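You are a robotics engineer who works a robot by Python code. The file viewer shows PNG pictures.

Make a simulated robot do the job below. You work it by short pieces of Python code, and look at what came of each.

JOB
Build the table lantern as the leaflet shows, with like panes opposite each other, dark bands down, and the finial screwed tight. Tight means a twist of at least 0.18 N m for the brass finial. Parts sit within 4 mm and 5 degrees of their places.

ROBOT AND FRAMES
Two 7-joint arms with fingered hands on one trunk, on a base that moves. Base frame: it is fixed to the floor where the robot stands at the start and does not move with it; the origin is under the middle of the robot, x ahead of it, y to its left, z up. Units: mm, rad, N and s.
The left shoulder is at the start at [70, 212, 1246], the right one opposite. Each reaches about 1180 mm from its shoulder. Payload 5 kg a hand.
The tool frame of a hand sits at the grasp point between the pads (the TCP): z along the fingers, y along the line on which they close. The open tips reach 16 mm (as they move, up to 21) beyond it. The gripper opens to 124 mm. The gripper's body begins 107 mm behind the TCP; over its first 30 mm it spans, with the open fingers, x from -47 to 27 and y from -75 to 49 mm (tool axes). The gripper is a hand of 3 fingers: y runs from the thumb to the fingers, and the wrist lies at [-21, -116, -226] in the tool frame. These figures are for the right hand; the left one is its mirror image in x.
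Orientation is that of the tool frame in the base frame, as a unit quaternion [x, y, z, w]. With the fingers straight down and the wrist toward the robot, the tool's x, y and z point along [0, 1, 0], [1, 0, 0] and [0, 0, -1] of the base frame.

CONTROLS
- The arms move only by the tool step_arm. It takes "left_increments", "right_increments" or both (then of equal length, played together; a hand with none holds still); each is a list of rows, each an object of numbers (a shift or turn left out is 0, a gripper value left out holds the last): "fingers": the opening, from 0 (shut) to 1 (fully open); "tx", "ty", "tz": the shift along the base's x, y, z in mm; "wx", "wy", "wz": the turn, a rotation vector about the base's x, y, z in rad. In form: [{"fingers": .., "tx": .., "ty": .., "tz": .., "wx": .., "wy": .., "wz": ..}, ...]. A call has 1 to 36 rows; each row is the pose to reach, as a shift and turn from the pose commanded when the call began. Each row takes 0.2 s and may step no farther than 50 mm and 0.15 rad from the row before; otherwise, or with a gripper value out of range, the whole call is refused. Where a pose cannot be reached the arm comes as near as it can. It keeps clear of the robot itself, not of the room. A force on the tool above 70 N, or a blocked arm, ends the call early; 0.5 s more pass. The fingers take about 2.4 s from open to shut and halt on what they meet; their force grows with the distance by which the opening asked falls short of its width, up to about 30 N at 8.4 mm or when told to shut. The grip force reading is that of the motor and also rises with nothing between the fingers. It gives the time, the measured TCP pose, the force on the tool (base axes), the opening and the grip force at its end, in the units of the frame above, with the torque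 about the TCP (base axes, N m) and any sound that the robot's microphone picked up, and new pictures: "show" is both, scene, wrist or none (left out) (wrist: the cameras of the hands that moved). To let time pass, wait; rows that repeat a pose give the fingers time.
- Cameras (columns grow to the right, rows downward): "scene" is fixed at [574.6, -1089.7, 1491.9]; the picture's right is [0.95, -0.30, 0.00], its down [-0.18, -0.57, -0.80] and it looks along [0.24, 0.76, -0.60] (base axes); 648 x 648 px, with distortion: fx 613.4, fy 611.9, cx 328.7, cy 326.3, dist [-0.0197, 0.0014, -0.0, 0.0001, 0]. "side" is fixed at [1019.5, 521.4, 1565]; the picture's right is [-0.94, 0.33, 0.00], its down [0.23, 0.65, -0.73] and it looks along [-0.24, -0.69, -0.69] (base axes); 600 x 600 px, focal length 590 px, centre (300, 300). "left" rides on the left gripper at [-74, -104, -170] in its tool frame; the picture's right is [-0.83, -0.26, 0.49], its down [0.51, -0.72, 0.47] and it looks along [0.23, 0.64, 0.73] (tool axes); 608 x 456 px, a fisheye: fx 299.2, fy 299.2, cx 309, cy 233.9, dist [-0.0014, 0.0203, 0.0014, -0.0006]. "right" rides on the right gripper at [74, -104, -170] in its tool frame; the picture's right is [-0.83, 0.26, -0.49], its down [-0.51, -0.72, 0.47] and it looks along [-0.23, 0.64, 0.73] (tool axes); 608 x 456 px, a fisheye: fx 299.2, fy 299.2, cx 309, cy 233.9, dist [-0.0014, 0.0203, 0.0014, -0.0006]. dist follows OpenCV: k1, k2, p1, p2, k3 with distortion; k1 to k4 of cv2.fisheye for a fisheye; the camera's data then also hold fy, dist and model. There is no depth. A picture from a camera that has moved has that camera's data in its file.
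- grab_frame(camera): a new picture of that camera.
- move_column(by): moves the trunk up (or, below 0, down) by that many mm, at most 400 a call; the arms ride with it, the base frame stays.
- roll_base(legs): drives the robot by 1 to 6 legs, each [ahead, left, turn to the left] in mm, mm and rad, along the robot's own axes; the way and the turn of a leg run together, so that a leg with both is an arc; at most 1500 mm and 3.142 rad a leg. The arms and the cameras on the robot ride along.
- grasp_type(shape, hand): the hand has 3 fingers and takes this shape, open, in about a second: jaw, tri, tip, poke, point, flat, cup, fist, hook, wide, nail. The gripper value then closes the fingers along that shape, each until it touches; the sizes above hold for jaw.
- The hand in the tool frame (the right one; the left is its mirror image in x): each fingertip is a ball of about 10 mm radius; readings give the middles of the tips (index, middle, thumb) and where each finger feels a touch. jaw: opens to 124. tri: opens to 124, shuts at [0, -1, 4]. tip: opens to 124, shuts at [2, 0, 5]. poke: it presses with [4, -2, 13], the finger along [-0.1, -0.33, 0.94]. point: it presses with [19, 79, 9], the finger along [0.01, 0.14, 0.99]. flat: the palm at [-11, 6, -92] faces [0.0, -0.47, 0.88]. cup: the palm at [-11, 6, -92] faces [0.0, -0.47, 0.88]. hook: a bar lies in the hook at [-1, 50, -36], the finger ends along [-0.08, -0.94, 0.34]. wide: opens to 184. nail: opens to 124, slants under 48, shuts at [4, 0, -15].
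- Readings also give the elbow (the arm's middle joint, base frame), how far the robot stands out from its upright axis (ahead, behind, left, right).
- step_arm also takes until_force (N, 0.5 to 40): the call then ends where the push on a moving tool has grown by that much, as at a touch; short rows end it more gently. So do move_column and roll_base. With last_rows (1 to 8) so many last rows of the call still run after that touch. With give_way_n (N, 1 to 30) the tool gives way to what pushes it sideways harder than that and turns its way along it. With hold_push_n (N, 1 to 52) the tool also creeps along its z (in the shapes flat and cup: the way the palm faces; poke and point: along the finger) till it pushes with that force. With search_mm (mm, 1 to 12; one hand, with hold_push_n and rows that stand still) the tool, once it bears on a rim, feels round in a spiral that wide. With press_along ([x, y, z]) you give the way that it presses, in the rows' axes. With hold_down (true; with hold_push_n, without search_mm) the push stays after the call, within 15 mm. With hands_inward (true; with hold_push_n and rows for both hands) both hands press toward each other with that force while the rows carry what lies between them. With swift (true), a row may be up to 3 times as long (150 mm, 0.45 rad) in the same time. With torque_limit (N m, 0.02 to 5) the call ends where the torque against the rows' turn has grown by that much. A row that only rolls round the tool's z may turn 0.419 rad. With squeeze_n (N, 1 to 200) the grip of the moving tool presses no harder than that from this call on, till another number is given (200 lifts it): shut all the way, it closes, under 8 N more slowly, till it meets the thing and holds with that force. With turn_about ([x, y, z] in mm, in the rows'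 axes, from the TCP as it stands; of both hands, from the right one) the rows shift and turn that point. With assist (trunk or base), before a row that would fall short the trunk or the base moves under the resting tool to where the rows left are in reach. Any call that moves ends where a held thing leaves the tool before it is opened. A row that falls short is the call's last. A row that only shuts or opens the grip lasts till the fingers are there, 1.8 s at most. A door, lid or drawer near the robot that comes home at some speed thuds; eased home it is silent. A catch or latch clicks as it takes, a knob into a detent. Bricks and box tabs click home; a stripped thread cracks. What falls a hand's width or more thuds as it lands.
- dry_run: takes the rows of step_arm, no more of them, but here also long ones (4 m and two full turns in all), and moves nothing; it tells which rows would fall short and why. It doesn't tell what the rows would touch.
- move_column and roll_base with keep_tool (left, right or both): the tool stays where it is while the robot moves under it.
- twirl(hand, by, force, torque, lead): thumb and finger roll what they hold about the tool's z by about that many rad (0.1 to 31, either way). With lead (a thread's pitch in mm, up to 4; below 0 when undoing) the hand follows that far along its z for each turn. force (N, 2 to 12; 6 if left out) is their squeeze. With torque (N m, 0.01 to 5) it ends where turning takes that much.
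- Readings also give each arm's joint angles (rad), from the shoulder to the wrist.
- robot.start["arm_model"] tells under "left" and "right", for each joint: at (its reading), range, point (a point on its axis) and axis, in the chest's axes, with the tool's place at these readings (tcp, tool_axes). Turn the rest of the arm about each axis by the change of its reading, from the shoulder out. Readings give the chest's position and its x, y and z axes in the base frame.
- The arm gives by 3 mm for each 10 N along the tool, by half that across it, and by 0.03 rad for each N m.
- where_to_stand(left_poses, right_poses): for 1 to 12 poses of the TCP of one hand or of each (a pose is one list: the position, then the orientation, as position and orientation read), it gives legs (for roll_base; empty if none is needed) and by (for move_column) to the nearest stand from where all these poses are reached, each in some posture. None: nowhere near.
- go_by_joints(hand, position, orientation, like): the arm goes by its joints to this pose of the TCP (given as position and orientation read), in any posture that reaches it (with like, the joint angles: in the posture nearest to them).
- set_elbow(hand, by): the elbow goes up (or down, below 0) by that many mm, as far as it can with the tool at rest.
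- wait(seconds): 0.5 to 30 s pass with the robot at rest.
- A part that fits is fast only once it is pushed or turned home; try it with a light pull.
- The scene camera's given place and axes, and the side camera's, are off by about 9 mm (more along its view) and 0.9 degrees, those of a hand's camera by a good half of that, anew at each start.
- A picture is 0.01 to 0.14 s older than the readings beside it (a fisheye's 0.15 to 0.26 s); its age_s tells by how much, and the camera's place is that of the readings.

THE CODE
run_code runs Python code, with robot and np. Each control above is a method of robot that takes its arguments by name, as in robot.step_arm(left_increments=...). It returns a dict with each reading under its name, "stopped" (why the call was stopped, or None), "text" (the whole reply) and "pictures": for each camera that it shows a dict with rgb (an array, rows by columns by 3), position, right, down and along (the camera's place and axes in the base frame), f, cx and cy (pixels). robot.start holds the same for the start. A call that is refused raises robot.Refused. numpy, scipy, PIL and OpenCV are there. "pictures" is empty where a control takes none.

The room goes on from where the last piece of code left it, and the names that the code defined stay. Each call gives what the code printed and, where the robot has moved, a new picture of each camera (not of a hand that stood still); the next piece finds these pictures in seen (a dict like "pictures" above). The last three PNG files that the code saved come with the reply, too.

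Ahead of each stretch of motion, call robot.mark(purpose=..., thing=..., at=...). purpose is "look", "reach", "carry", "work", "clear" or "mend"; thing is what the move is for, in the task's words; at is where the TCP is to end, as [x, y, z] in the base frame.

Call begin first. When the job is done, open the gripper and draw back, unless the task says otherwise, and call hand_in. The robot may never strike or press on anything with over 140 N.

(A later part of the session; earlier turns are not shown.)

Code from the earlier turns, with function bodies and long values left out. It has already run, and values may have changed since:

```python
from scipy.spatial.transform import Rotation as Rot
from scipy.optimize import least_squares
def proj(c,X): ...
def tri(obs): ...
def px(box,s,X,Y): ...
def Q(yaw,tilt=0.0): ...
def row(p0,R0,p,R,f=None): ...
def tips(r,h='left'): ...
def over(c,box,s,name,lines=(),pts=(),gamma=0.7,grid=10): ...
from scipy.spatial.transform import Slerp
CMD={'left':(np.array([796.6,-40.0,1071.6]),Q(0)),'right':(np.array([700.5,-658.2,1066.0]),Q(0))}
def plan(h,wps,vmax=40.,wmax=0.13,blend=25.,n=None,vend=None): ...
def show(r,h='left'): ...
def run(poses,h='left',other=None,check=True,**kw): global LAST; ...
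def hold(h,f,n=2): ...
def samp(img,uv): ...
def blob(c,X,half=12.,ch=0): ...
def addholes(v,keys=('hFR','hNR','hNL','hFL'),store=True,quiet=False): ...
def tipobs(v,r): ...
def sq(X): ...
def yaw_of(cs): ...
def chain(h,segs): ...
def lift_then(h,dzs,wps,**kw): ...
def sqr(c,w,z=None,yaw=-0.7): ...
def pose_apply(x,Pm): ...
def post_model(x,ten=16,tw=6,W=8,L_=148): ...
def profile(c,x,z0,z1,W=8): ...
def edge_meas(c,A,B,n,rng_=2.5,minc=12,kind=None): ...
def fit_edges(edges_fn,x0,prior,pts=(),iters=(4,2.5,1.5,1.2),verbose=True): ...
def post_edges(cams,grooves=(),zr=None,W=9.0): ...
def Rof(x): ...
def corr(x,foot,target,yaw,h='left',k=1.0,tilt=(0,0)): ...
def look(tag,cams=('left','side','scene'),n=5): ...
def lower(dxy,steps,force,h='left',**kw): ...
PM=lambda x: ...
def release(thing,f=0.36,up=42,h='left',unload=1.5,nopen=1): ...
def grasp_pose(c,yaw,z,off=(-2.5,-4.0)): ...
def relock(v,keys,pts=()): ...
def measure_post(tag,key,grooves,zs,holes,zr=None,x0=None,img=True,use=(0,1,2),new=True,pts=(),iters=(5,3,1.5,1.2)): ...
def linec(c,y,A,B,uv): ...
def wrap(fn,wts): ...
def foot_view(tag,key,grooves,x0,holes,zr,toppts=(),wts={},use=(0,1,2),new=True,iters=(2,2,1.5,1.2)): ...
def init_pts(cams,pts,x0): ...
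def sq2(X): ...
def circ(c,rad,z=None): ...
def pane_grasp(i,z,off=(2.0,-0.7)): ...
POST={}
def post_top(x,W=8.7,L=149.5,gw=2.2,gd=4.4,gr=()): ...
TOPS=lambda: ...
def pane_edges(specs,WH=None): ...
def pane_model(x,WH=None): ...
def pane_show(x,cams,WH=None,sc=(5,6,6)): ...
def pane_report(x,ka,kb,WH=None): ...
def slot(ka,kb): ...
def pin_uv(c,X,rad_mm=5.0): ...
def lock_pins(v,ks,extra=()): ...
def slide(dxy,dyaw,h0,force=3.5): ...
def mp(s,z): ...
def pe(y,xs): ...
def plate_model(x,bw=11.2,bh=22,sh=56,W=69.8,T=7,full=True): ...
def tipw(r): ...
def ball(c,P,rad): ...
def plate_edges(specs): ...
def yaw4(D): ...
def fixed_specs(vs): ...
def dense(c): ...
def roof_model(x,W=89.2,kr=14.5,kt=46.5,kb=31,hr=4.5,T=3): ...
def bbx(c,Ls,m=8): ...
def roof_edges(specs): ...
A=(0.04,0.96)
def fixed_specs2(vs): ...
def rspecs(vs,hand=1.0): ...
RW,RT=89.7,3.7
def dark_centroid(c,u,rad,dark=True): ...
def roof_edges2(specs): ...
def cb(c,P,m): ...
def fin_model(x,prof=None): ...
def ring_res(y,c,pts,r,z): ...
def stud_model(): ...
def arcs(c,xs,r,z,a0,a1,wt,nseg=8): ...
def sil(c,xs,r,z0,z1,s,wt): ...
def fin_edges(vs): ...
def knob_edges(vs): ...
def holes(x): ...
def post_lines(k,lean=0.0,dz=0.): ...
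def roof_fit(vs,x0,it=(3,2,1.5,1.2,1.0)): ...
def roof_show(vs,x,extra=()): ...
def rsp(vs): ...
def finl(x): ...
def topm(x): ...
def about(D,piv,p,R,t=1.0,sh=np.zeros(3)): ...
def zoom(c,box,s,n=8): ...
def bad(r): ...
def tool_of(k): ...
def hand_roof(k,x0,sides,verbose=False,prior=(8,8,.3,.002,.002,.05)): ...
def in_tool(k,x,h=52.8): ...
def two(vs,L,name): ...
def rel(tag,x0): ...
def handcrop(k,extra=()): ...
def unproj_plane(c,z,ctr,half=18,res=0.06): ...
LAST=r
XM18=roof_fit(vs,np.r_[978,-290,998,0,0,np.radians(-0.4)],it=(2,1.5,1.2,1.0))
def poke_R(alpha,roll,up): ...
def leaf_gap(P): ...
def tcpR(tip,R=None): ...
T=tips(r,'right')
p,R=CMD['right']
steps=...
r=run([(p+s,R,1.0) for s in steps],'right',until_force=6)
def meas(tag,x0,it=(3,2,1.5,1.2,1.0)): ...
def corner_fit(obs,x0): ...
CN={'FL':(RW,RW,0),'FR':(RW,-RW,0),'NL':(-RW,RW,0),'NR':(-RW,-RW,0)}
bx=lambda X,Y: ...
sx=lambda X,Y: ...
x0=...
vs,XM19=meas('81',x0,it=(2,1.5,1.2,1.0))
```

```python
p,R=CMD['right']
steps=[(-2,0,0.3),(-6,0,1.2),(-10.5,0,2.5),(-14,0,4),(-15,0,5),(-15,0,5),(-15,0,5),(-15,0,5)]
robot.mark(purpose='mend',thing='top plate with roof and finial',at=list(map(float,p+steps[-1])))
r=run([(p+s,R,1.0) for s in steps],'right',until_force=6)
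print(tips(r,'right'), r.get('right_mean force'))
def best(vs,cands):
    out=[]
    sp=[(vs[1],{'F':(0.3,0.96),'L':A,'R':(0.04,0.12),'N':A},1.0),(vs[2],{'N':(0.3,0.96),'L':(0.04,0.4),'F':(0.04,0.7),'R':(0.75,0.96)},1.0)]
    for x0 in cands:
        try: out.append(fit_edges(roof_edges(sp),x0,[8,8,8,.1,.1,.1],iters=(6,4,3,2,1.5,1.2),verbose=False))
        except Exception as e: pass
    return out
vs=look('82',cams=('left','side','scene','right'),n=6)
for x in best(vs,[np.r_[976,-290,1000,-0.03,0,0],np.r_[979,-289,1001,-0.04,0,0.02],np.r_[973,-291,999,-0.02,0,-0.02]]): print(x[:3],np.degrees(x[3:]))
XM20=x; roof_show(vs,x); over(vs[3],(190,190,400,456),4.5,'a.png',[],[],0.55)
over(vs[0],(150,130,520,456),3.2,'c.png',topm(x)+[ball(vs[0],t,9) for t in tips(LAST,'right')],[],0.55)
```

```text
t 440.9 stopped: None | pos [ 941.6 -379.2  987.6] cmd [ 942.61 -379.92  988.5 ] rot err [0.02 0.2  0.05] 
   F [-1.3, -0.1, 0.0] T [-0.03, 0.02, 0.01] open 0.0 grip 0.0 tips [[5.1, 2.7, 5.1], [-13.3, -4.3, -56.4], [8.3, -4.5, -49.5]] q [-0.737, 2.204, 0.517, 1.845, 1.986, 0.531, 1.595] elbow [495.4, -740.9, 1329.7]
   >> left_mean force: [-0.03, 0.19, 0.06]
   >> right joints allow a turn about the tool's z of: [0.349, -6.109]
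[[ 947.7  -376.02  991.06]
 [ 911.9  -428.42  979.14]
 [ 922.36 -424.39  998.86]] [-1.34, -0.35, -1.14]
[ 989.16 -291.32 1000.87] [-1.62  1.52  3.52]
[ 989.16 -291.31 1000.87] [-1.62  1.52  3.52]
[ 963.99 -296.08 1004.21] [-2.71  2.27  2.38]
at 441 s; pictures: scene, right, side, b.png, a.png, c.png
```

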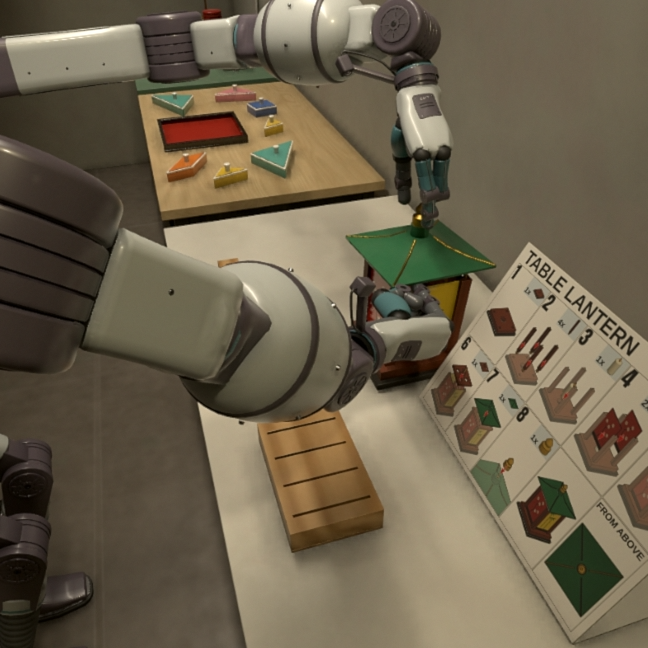

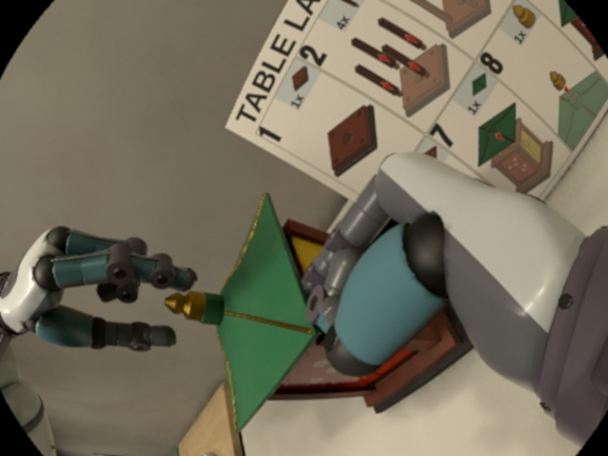

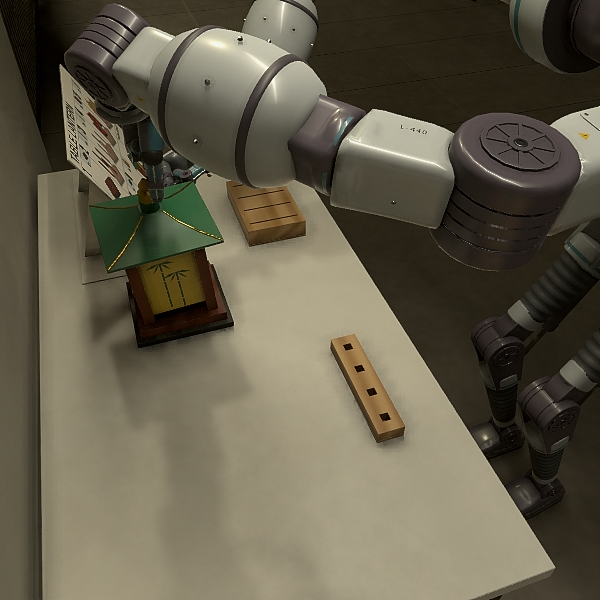

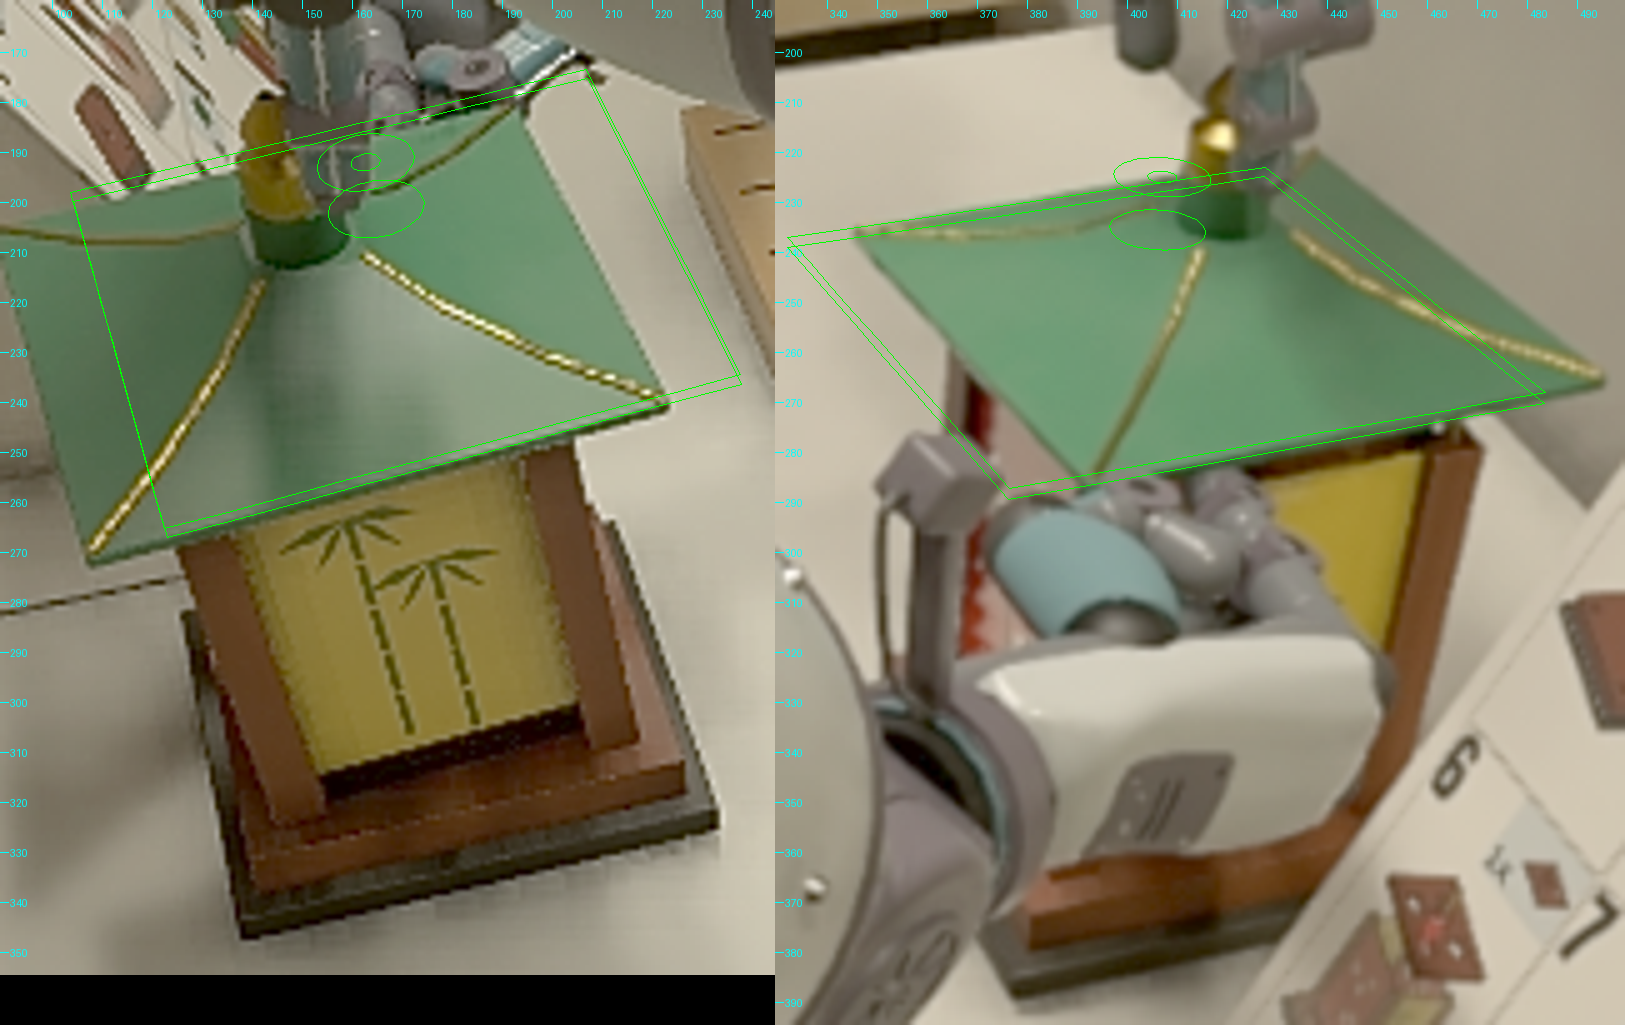

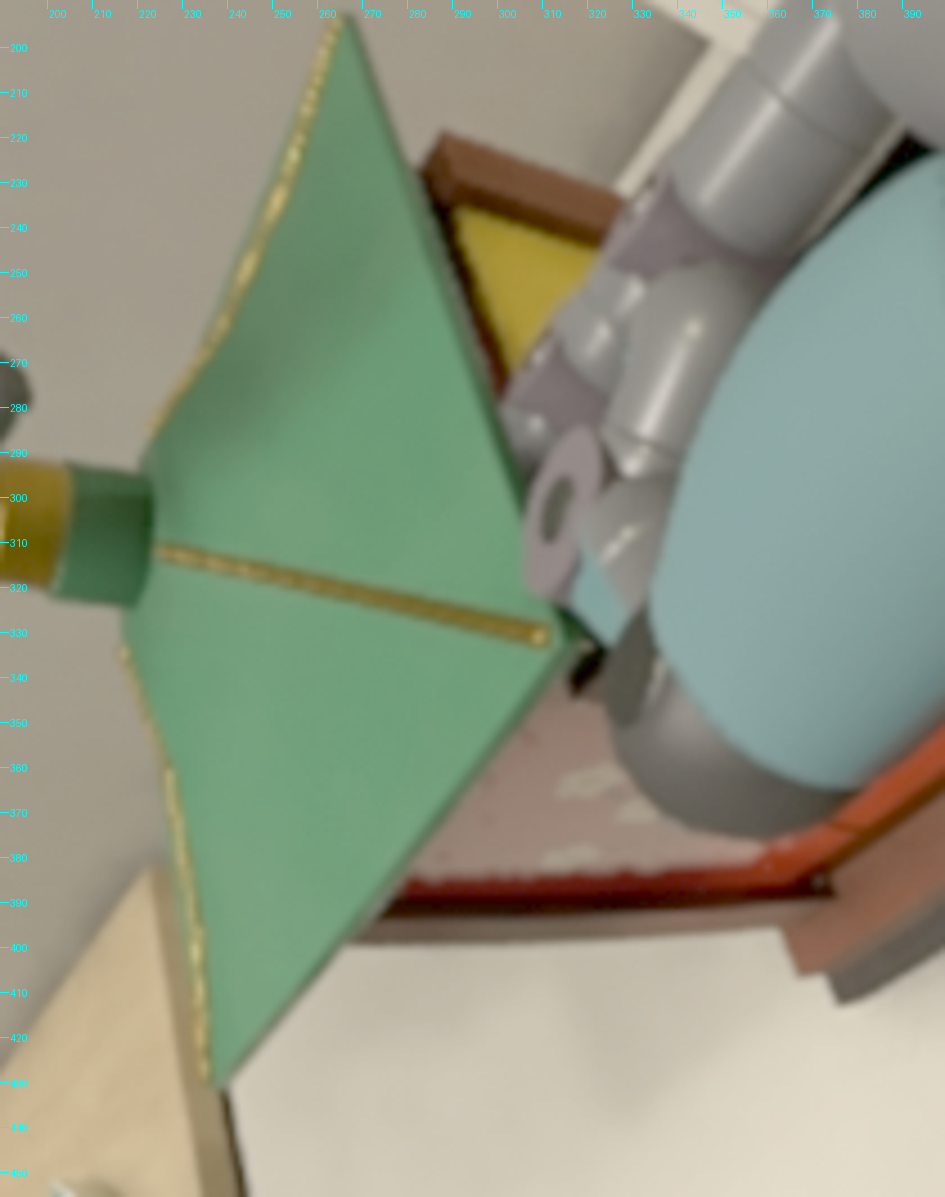

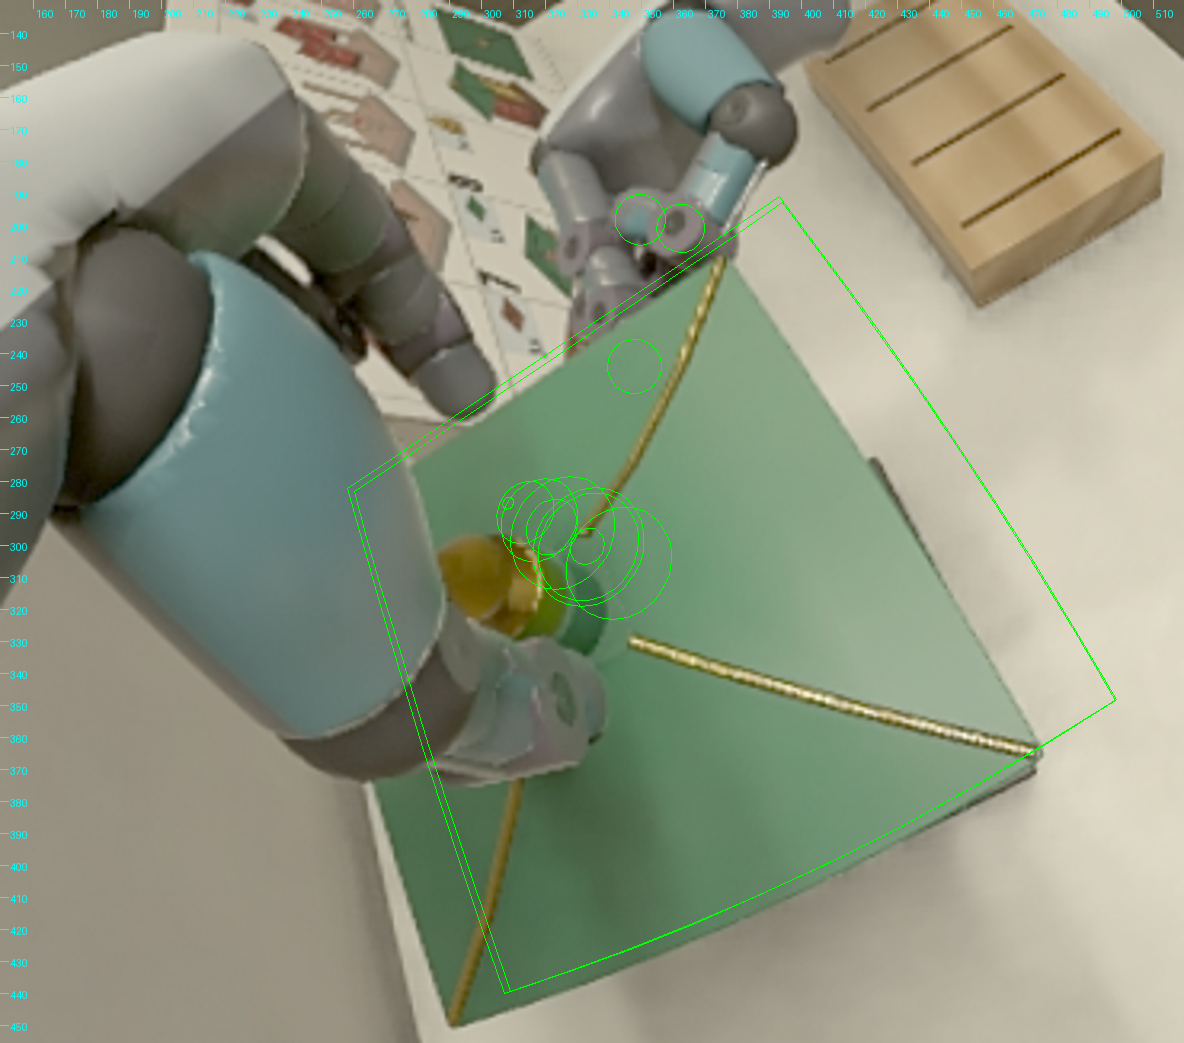

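```python
print([l for l in LAST['text'].split('\n') if 'touch' in l])
r=robot.wait(seconds=1.5); LAST=r; print(r['text'])
vs,XM20=meas('83',np.r_[989.16,-291.32,1000.87,np.radians([-1.62,1.52,3.52])],it=(2,1.5,1.2,1.0))
L=sum([post_lines(k,0,0) for k in POST],[])
two(vs,L,'c.png')
over(vs[3],(255,195,400,420),5.5,'a.png',[ball(vs[3],t,9) for t in tips(r,'right')]+L,[],0.5)
```

```text
[]
t: 442.5
left_position: [975.7, -296.3, 1080.3]
left_orientation: [1.0, 0.0, 0.001, 0.002]
left_ft_force: [-0.4, -0.1, -0.3]
left_mean force: [-0.22, 0.07, 0.15]
left_ft_torque: [0.04, -0.01, 0.01]
left_opening: 61.9
left_grasp_force: 0.0
left_shape: tip
left_fingertips: [[-0.5, 41.0, 4.4], [13.3, -4.1, -56.5], [0.5, -43.2, 3.6]]
left_joint angles: [2.016, 0.225, -1.407, 1.096, 1.916, -1.216, -0.756]
left_elbow: [682.8, 129.5, 1248.5]
right_position: [941.7, -379.3, 987.6]
right_orientation: [0.665, 0.277, 0.487, -0.494]
right_ft_force: [-0.4, 0.2, -1.5]
right_mean force: [-1.22, -0.23, -1.28]
right_ft_torque: [0.02, -0.05, 0.01]
right_opening: 0.0
right_grasp_force: 0.1
right_shape: poke
right_fingertips: [[5.1, 2.7, 5.1], [-13.3, -4.3, -56.4], [8.3, -4.5, -49.5]]
right_joint angles: [-0.737, 2.204, 0.517, 1.845, 1.986, 0.531, 1.595]
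right_elbow: [495.4, -740.9, 1329.7]
trunk travel left (down, up): [-442.0, 121.0]
robot x, y, heading: [136.6, -155.2, 0.002]
stands out: [919.0, 260.0, 373.0, 683.0]
chest position: [193.9, -153.0, 1258.9]
chest axes: [[0.8963, -0.0008, -0.4435], [0.0009, 1.0, 0.0], [0.4435, -0.0005, 0.8963]]
fit [ 989.22 -291.39 1000.87] tilt/yaw deg [-1.58  1.53  3.61] shape [] | sd [0.1  0.14 0.08] [0.07 0.07 0.1 ]
  edge res [(0, 23, -0.29, 0.28), (1, 24, 0.01, 0.41), (2, 24, -0.07, 0.06), (3, 24, 0.05, 0.07), (4, 22, 0.19, 0.18), (5, 12, -0.15, 0.59), (6, 24, 0.08, 0.17), (7, 24, 0.04, 0.25), (8, 24, 0.09, 0.11)]
FL hole - post top [ 9.9 12.7  1.1]
FR hole - post top [18.3 12.7  3.9]
NL hole - post top [9.9 4.  4.2]
NR hole - post top [18.   3.5  7.2]
at 443 s; pictures: scene, side, b.png, c.png, a.png
```

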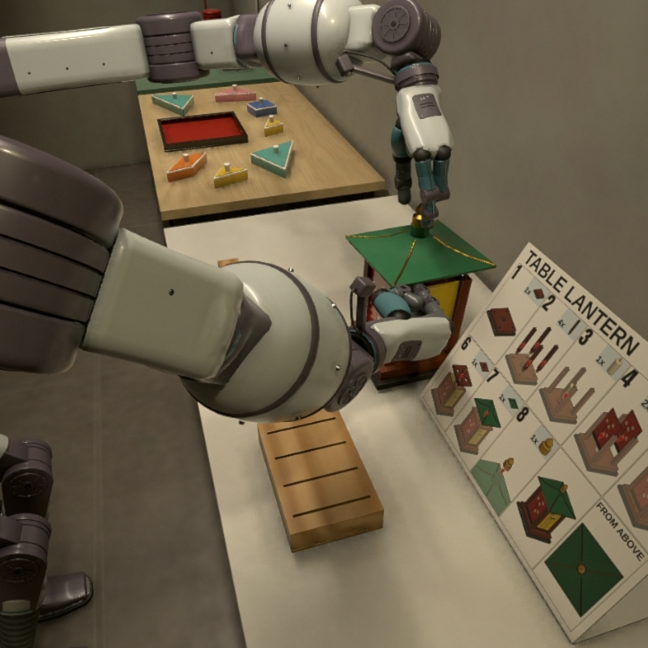

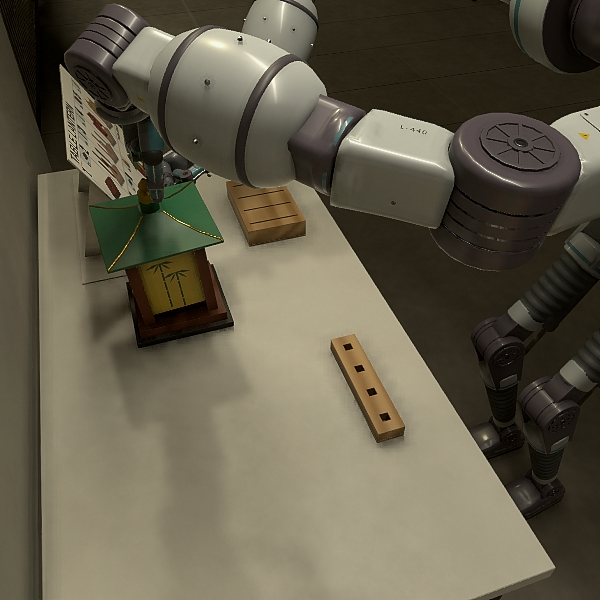

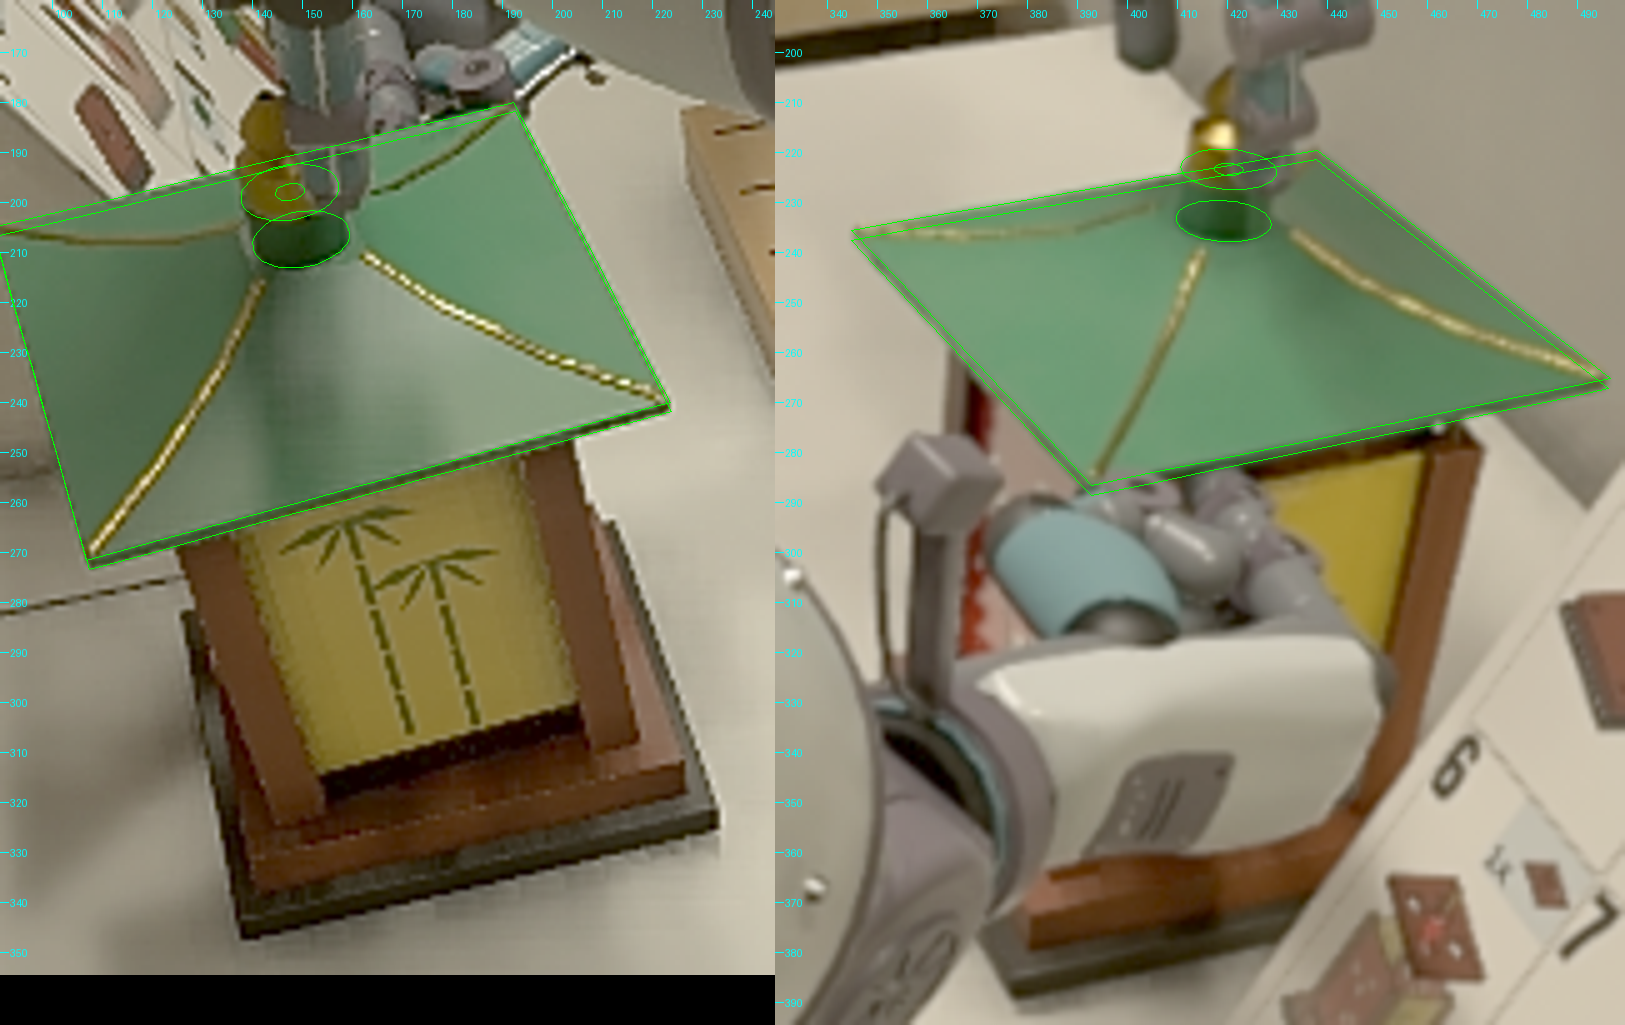

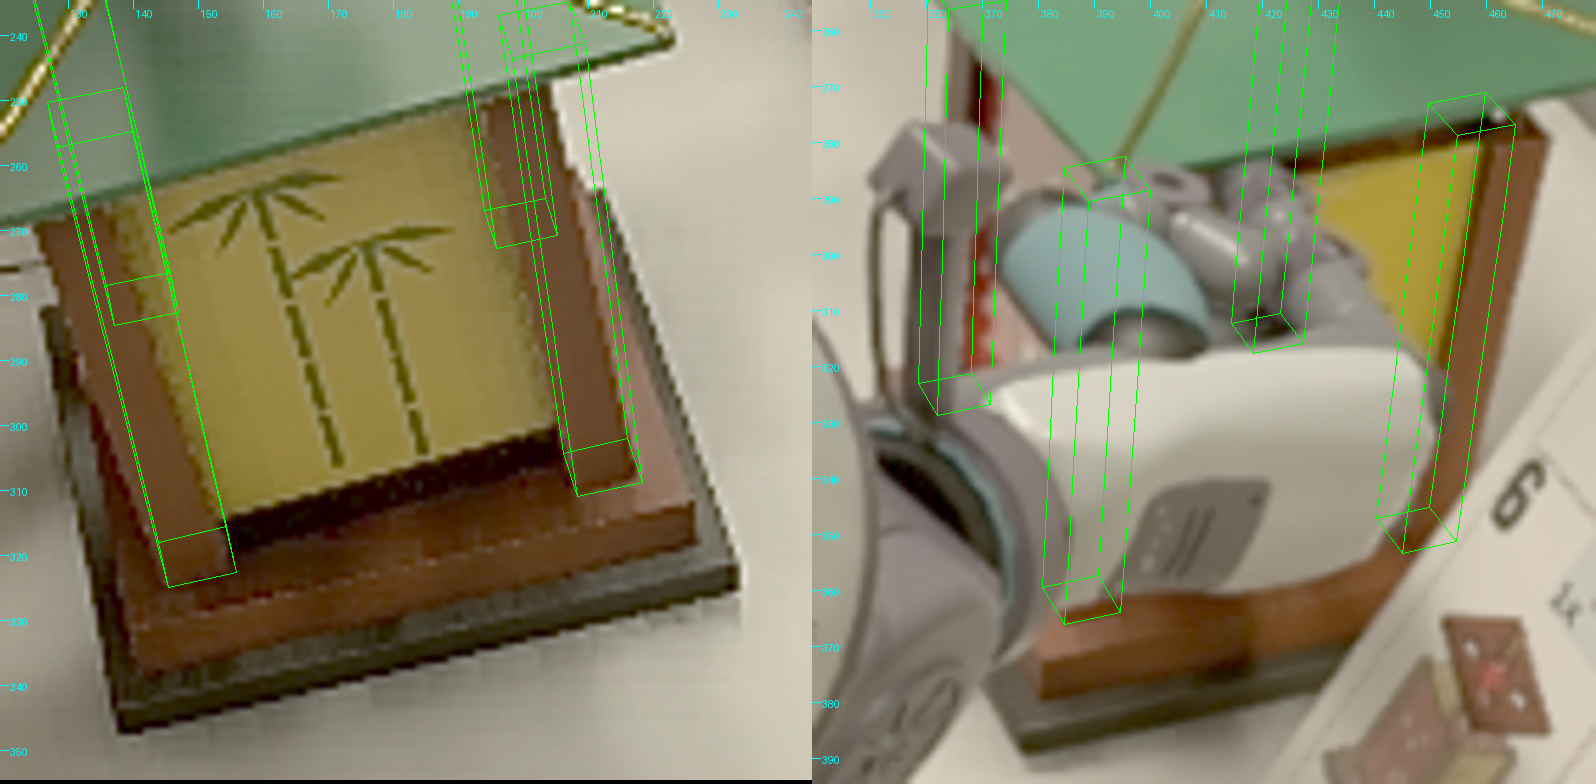

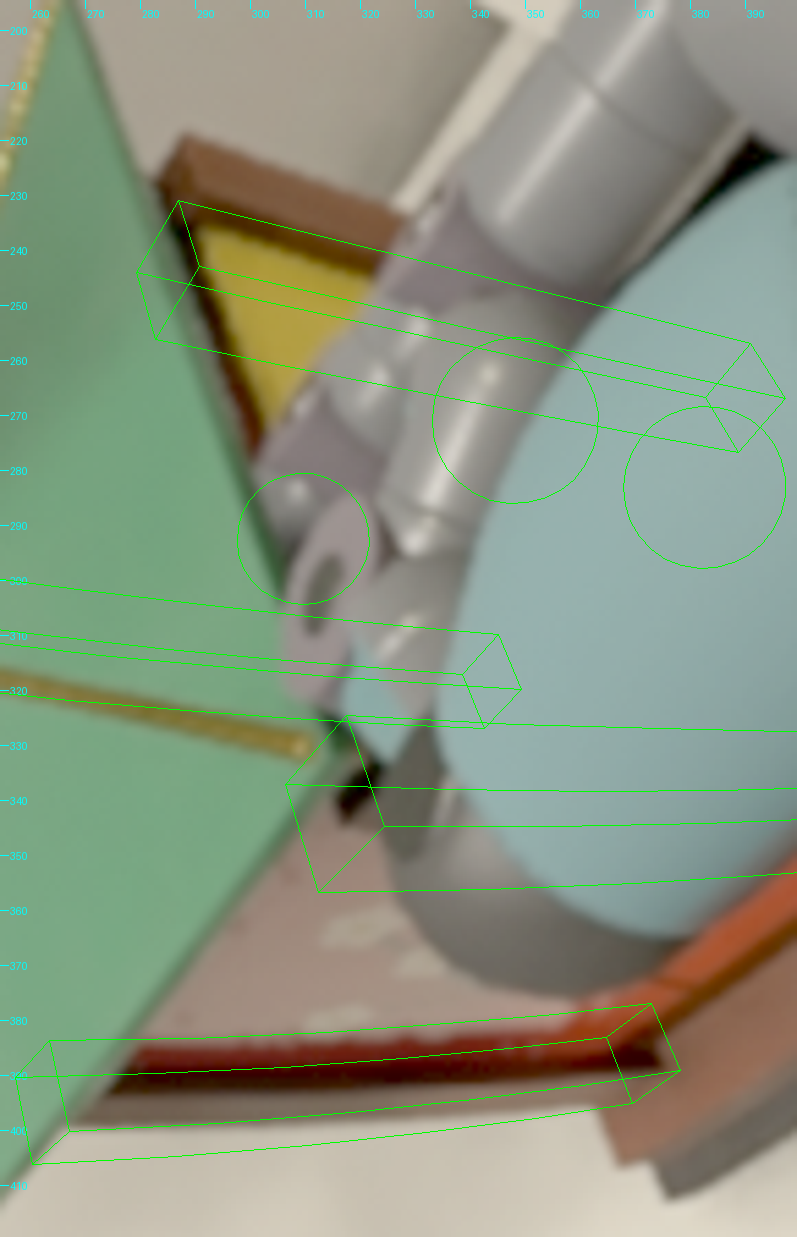

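```python
p,R=CMD['left']
for lean in (0,8,14,20):
    Rs=Rot.from_euler('y',-lean,degrees=True)*Q(-90)
    ballI=np.array([1101.,-366,1000.]); pt=ballI-Rs.apply([-2.6,15,5])
    ps=plan('left',[(p+[45,0,-3],R,0.5),(pt+[2,3,45],Rs,0.1),(pt,Rs,0.1)],vmax=30)
    d=robot.dry_run(left_increments=[row(p,R,q,S_,f) for q,S_,f in ps])
    print(lean,pt,len(ps),d['text'])
    for n,q in dict(midPIP=[27,52,-42],idxPIP=[-15,52,-42],back=[30,55,-90],wrist=[21,-116,-226],thumbbase=[-31,-50,-100]).items(): print('   ',n,(pt+Rs.apply(q)).round())
```

```text
0 [1103.6 -351.  1005. ] 9 left hand would fall short: row 5, 6, 7, 8, 9 (row 5: the arm is stretched; short by 6.0 mm and 0.0 rad; no clear posture reaches the last pose from here; it does with the base 100.0 mm ahead and 0.0 to the left and the trunk moved by -150.0; it does with the tool turned by [0.0, -0.524, 0.0] rad about the base axes; with assist the robot looks for a place from which the rows are in reach)
left fingertips at the last pose, as now bent (base frame): [[1104.0, -391.0, 999.0], [1117.0, -346.0, 1061.0], [1104.0, -307.0, 1000.0]]
    midPIP [1131. -403. 1047.]
    idxPIP [1089. -403. 1047.]
    back [1134. -406. 1095.]
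    wrist [1125. -235. 1231.]
    thumbbase [1073. -301. 1105.]
8 [1102.88 -351.   1005.31] 9 left hand would fall short: row 7, 8, 9 (row 7: the arm is stretched; short by 19.0 mm and 0.017 rad; the last pose is in reach with the trunk moved by -50.0 mm; with assist the robot looks for a place from which the rows are in reach)
left fingertips at the last pose, as now bent (base frame): [[1104.0, -391.0, 999.0], [1108.0, -346.0, 1063.0], [1104.0, -307.0, 1000.0]]
    midPIP [1124. -403. 1051.]
    idxPIP [1082. -403. 1045.]
    back [1120. -406. 1099.]
    wrist [1092. -235. 1232.]
    thumbbase [1058. -301. 1100.]
14 [1102.31 -351.   1005.48] 9 every row is in reach
left fingertips at the last pose, as now bent (base frame): [[1104.0, -391.0, 1000.0], [1101.0, -346.0, 1063.0], [1103.0, -307.0, 1001.0]]
    midPIP [1118. -403. 1053.]
    idxPIP [1078. -403. 1043.]
    back [1110. -406. 1100.]
    wrist [1068. -235. 1230.]
    thumbbase [1048. -301. 1095.]
20 [1101.73 -351.   1005.59] 9 every row is in reach
left fingertips at the last pose, as now bent (base frame): [[1104.0, -391.0, 1000.0], [1095.0, -346.0, 1063.0], [1103.0, -307.0, 1001.0]]
    midPIP [1113. -403. 1054.]
    idxPIP [1073. -403. 1040.]
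    back [1099. -406. 1100.]
    wrist [1044. -235. 1225.]
    thumbbase [1038. -301. 1089.]
at 443 s; pictures: scene, side
```

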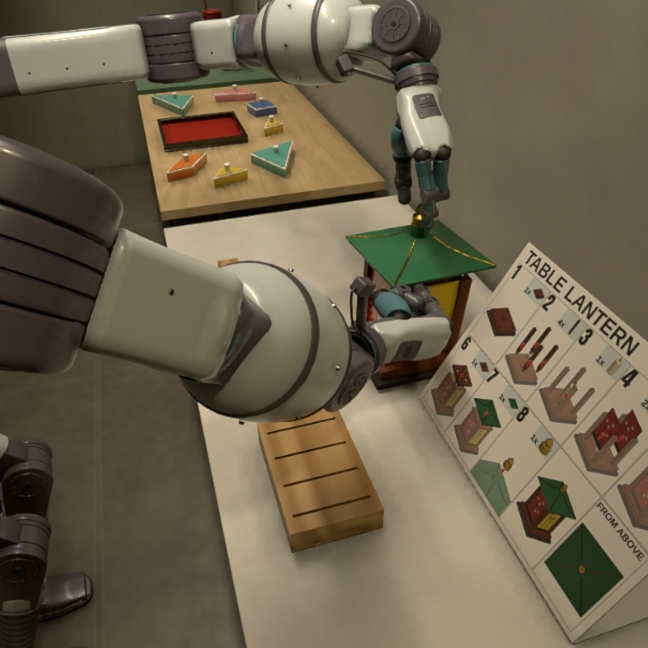

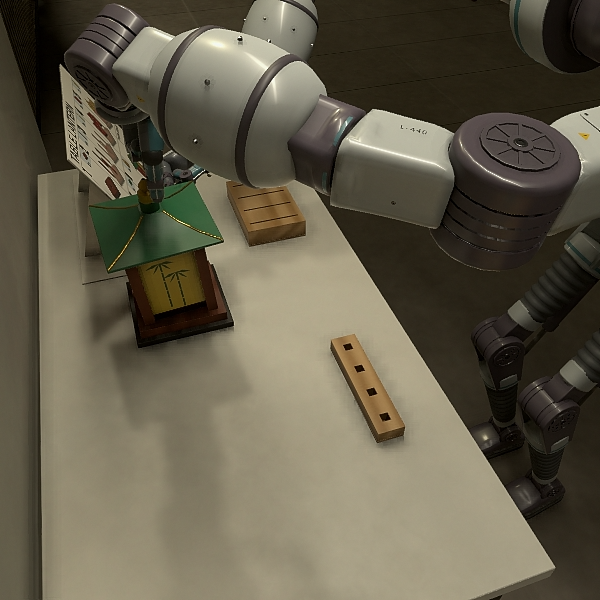

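```python
p,R=CMD['left']
Rs=Rot.from_euler('y',-18,degrees=True)*Q(-90)
ballI=np.array([1101.,-365,1000.]); pt=ballI-Rs.apply([-2.6,15,5])
ps=plan('left',[(p+[45,0,-2],Slerp([0,1],Rot.concatenate([R,Rs]))(0.2),0.5),(pt+[1,3,48],Rs,0.1),(pt,Rs,0.1)],vmax=22,wmax=0.08,blend=18)
print(len(ps))
robot.mark(purpose='mend',thing='top plate with roof and finial',at=list(map(float,pt)))
r=run(ps); show(r,'right'); print(tips(r))
vs,XM21=meas('84',XM20,it=(3,2,1.5,1.2,1.0))
over(vs[0],(100,100,520,456),3,'c.png',roof_model(XM21,W=RW,kr=15,kb=28.6,T=RT)+[ball(vs[0],t,9) for t in tips(LAST)],[],0.55)
```

```text
11
t 445.2 stopped: None | pos [1101.9 -349.4 1005.2] cmd [1101.93 -350.   1005.56] rot err [-0.02 -0.06  0.11] 
   F [-0.1, -0.3, 0.1] T [-0.01, 0.0, -0.01] open 14.3 grip 0.0 tips [[-3.4, 15.3, 5.6], [12.7, -3.5, -55.8], [0.1, -17.3, 2.7]] q [1.939, -0.014, -1.386, 0.675, 1.751, -1.005, -1.101] elbow [688.1, 15.9, 1212.6]
   >> left joints allow a turn about the tool's z of: [0.175, -2.793]
t 445.2 stopped: None | pos [ 941.6 -379.3  987.7] cmd [ 942.61 -379.92  988.5 ] rot err [0.02 0.2  0.05] 
   F [-0.6, -0.1, -1.1] T [0.0, -0.02, 0.02] open 0.0 grip 0.0 tips [[5.1, 2.7, 5.1], [-13.3, -4.3, -56.4], [8.3, -4.5, -49.5]] q [-0.74, 2.204, 0.517, 1.843, 1.986, 0.532, 1.595] elbow [498.5, -743.9, 1327.5]
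   >> left joints allow a turn about the tool's z of: [0.175, -2.793]
[[1100.43 -364.7   998.83]
 [1096.67 -345.89 1062.19]
 [1102.8  -332.1  1002.66]]
fit [ 988.44 -293.19 1002.4 ] tilt/yaw deg [-2.33  1.61  2.55] shape [] | sd [0.17 0.33 0.19] [0.11 0.09 0.15]
  edge res [(0, 17, -0.51, 0.43), (1, 15, -0.5, 0.5), (3, 14, -0.27, 0.41), (4, 22, 0.41, 0.3), (5, 16, 0.61, 0.5), (6, 24, 0.09, 0.17), (7, 23, 0.15, 0.21), (8, 24, -0.03, 0.19)]
FL hole - post top [10.2  9.7  1.8]
FR hole - post top [16.5  9.7  6.1]
NL hole - post top [10.1  3.1  5.1]
NR hole - post top [16.1  2.5  9.5]
at 445 s; pictures: scene, left, side, b.png, a.png, c.png
```

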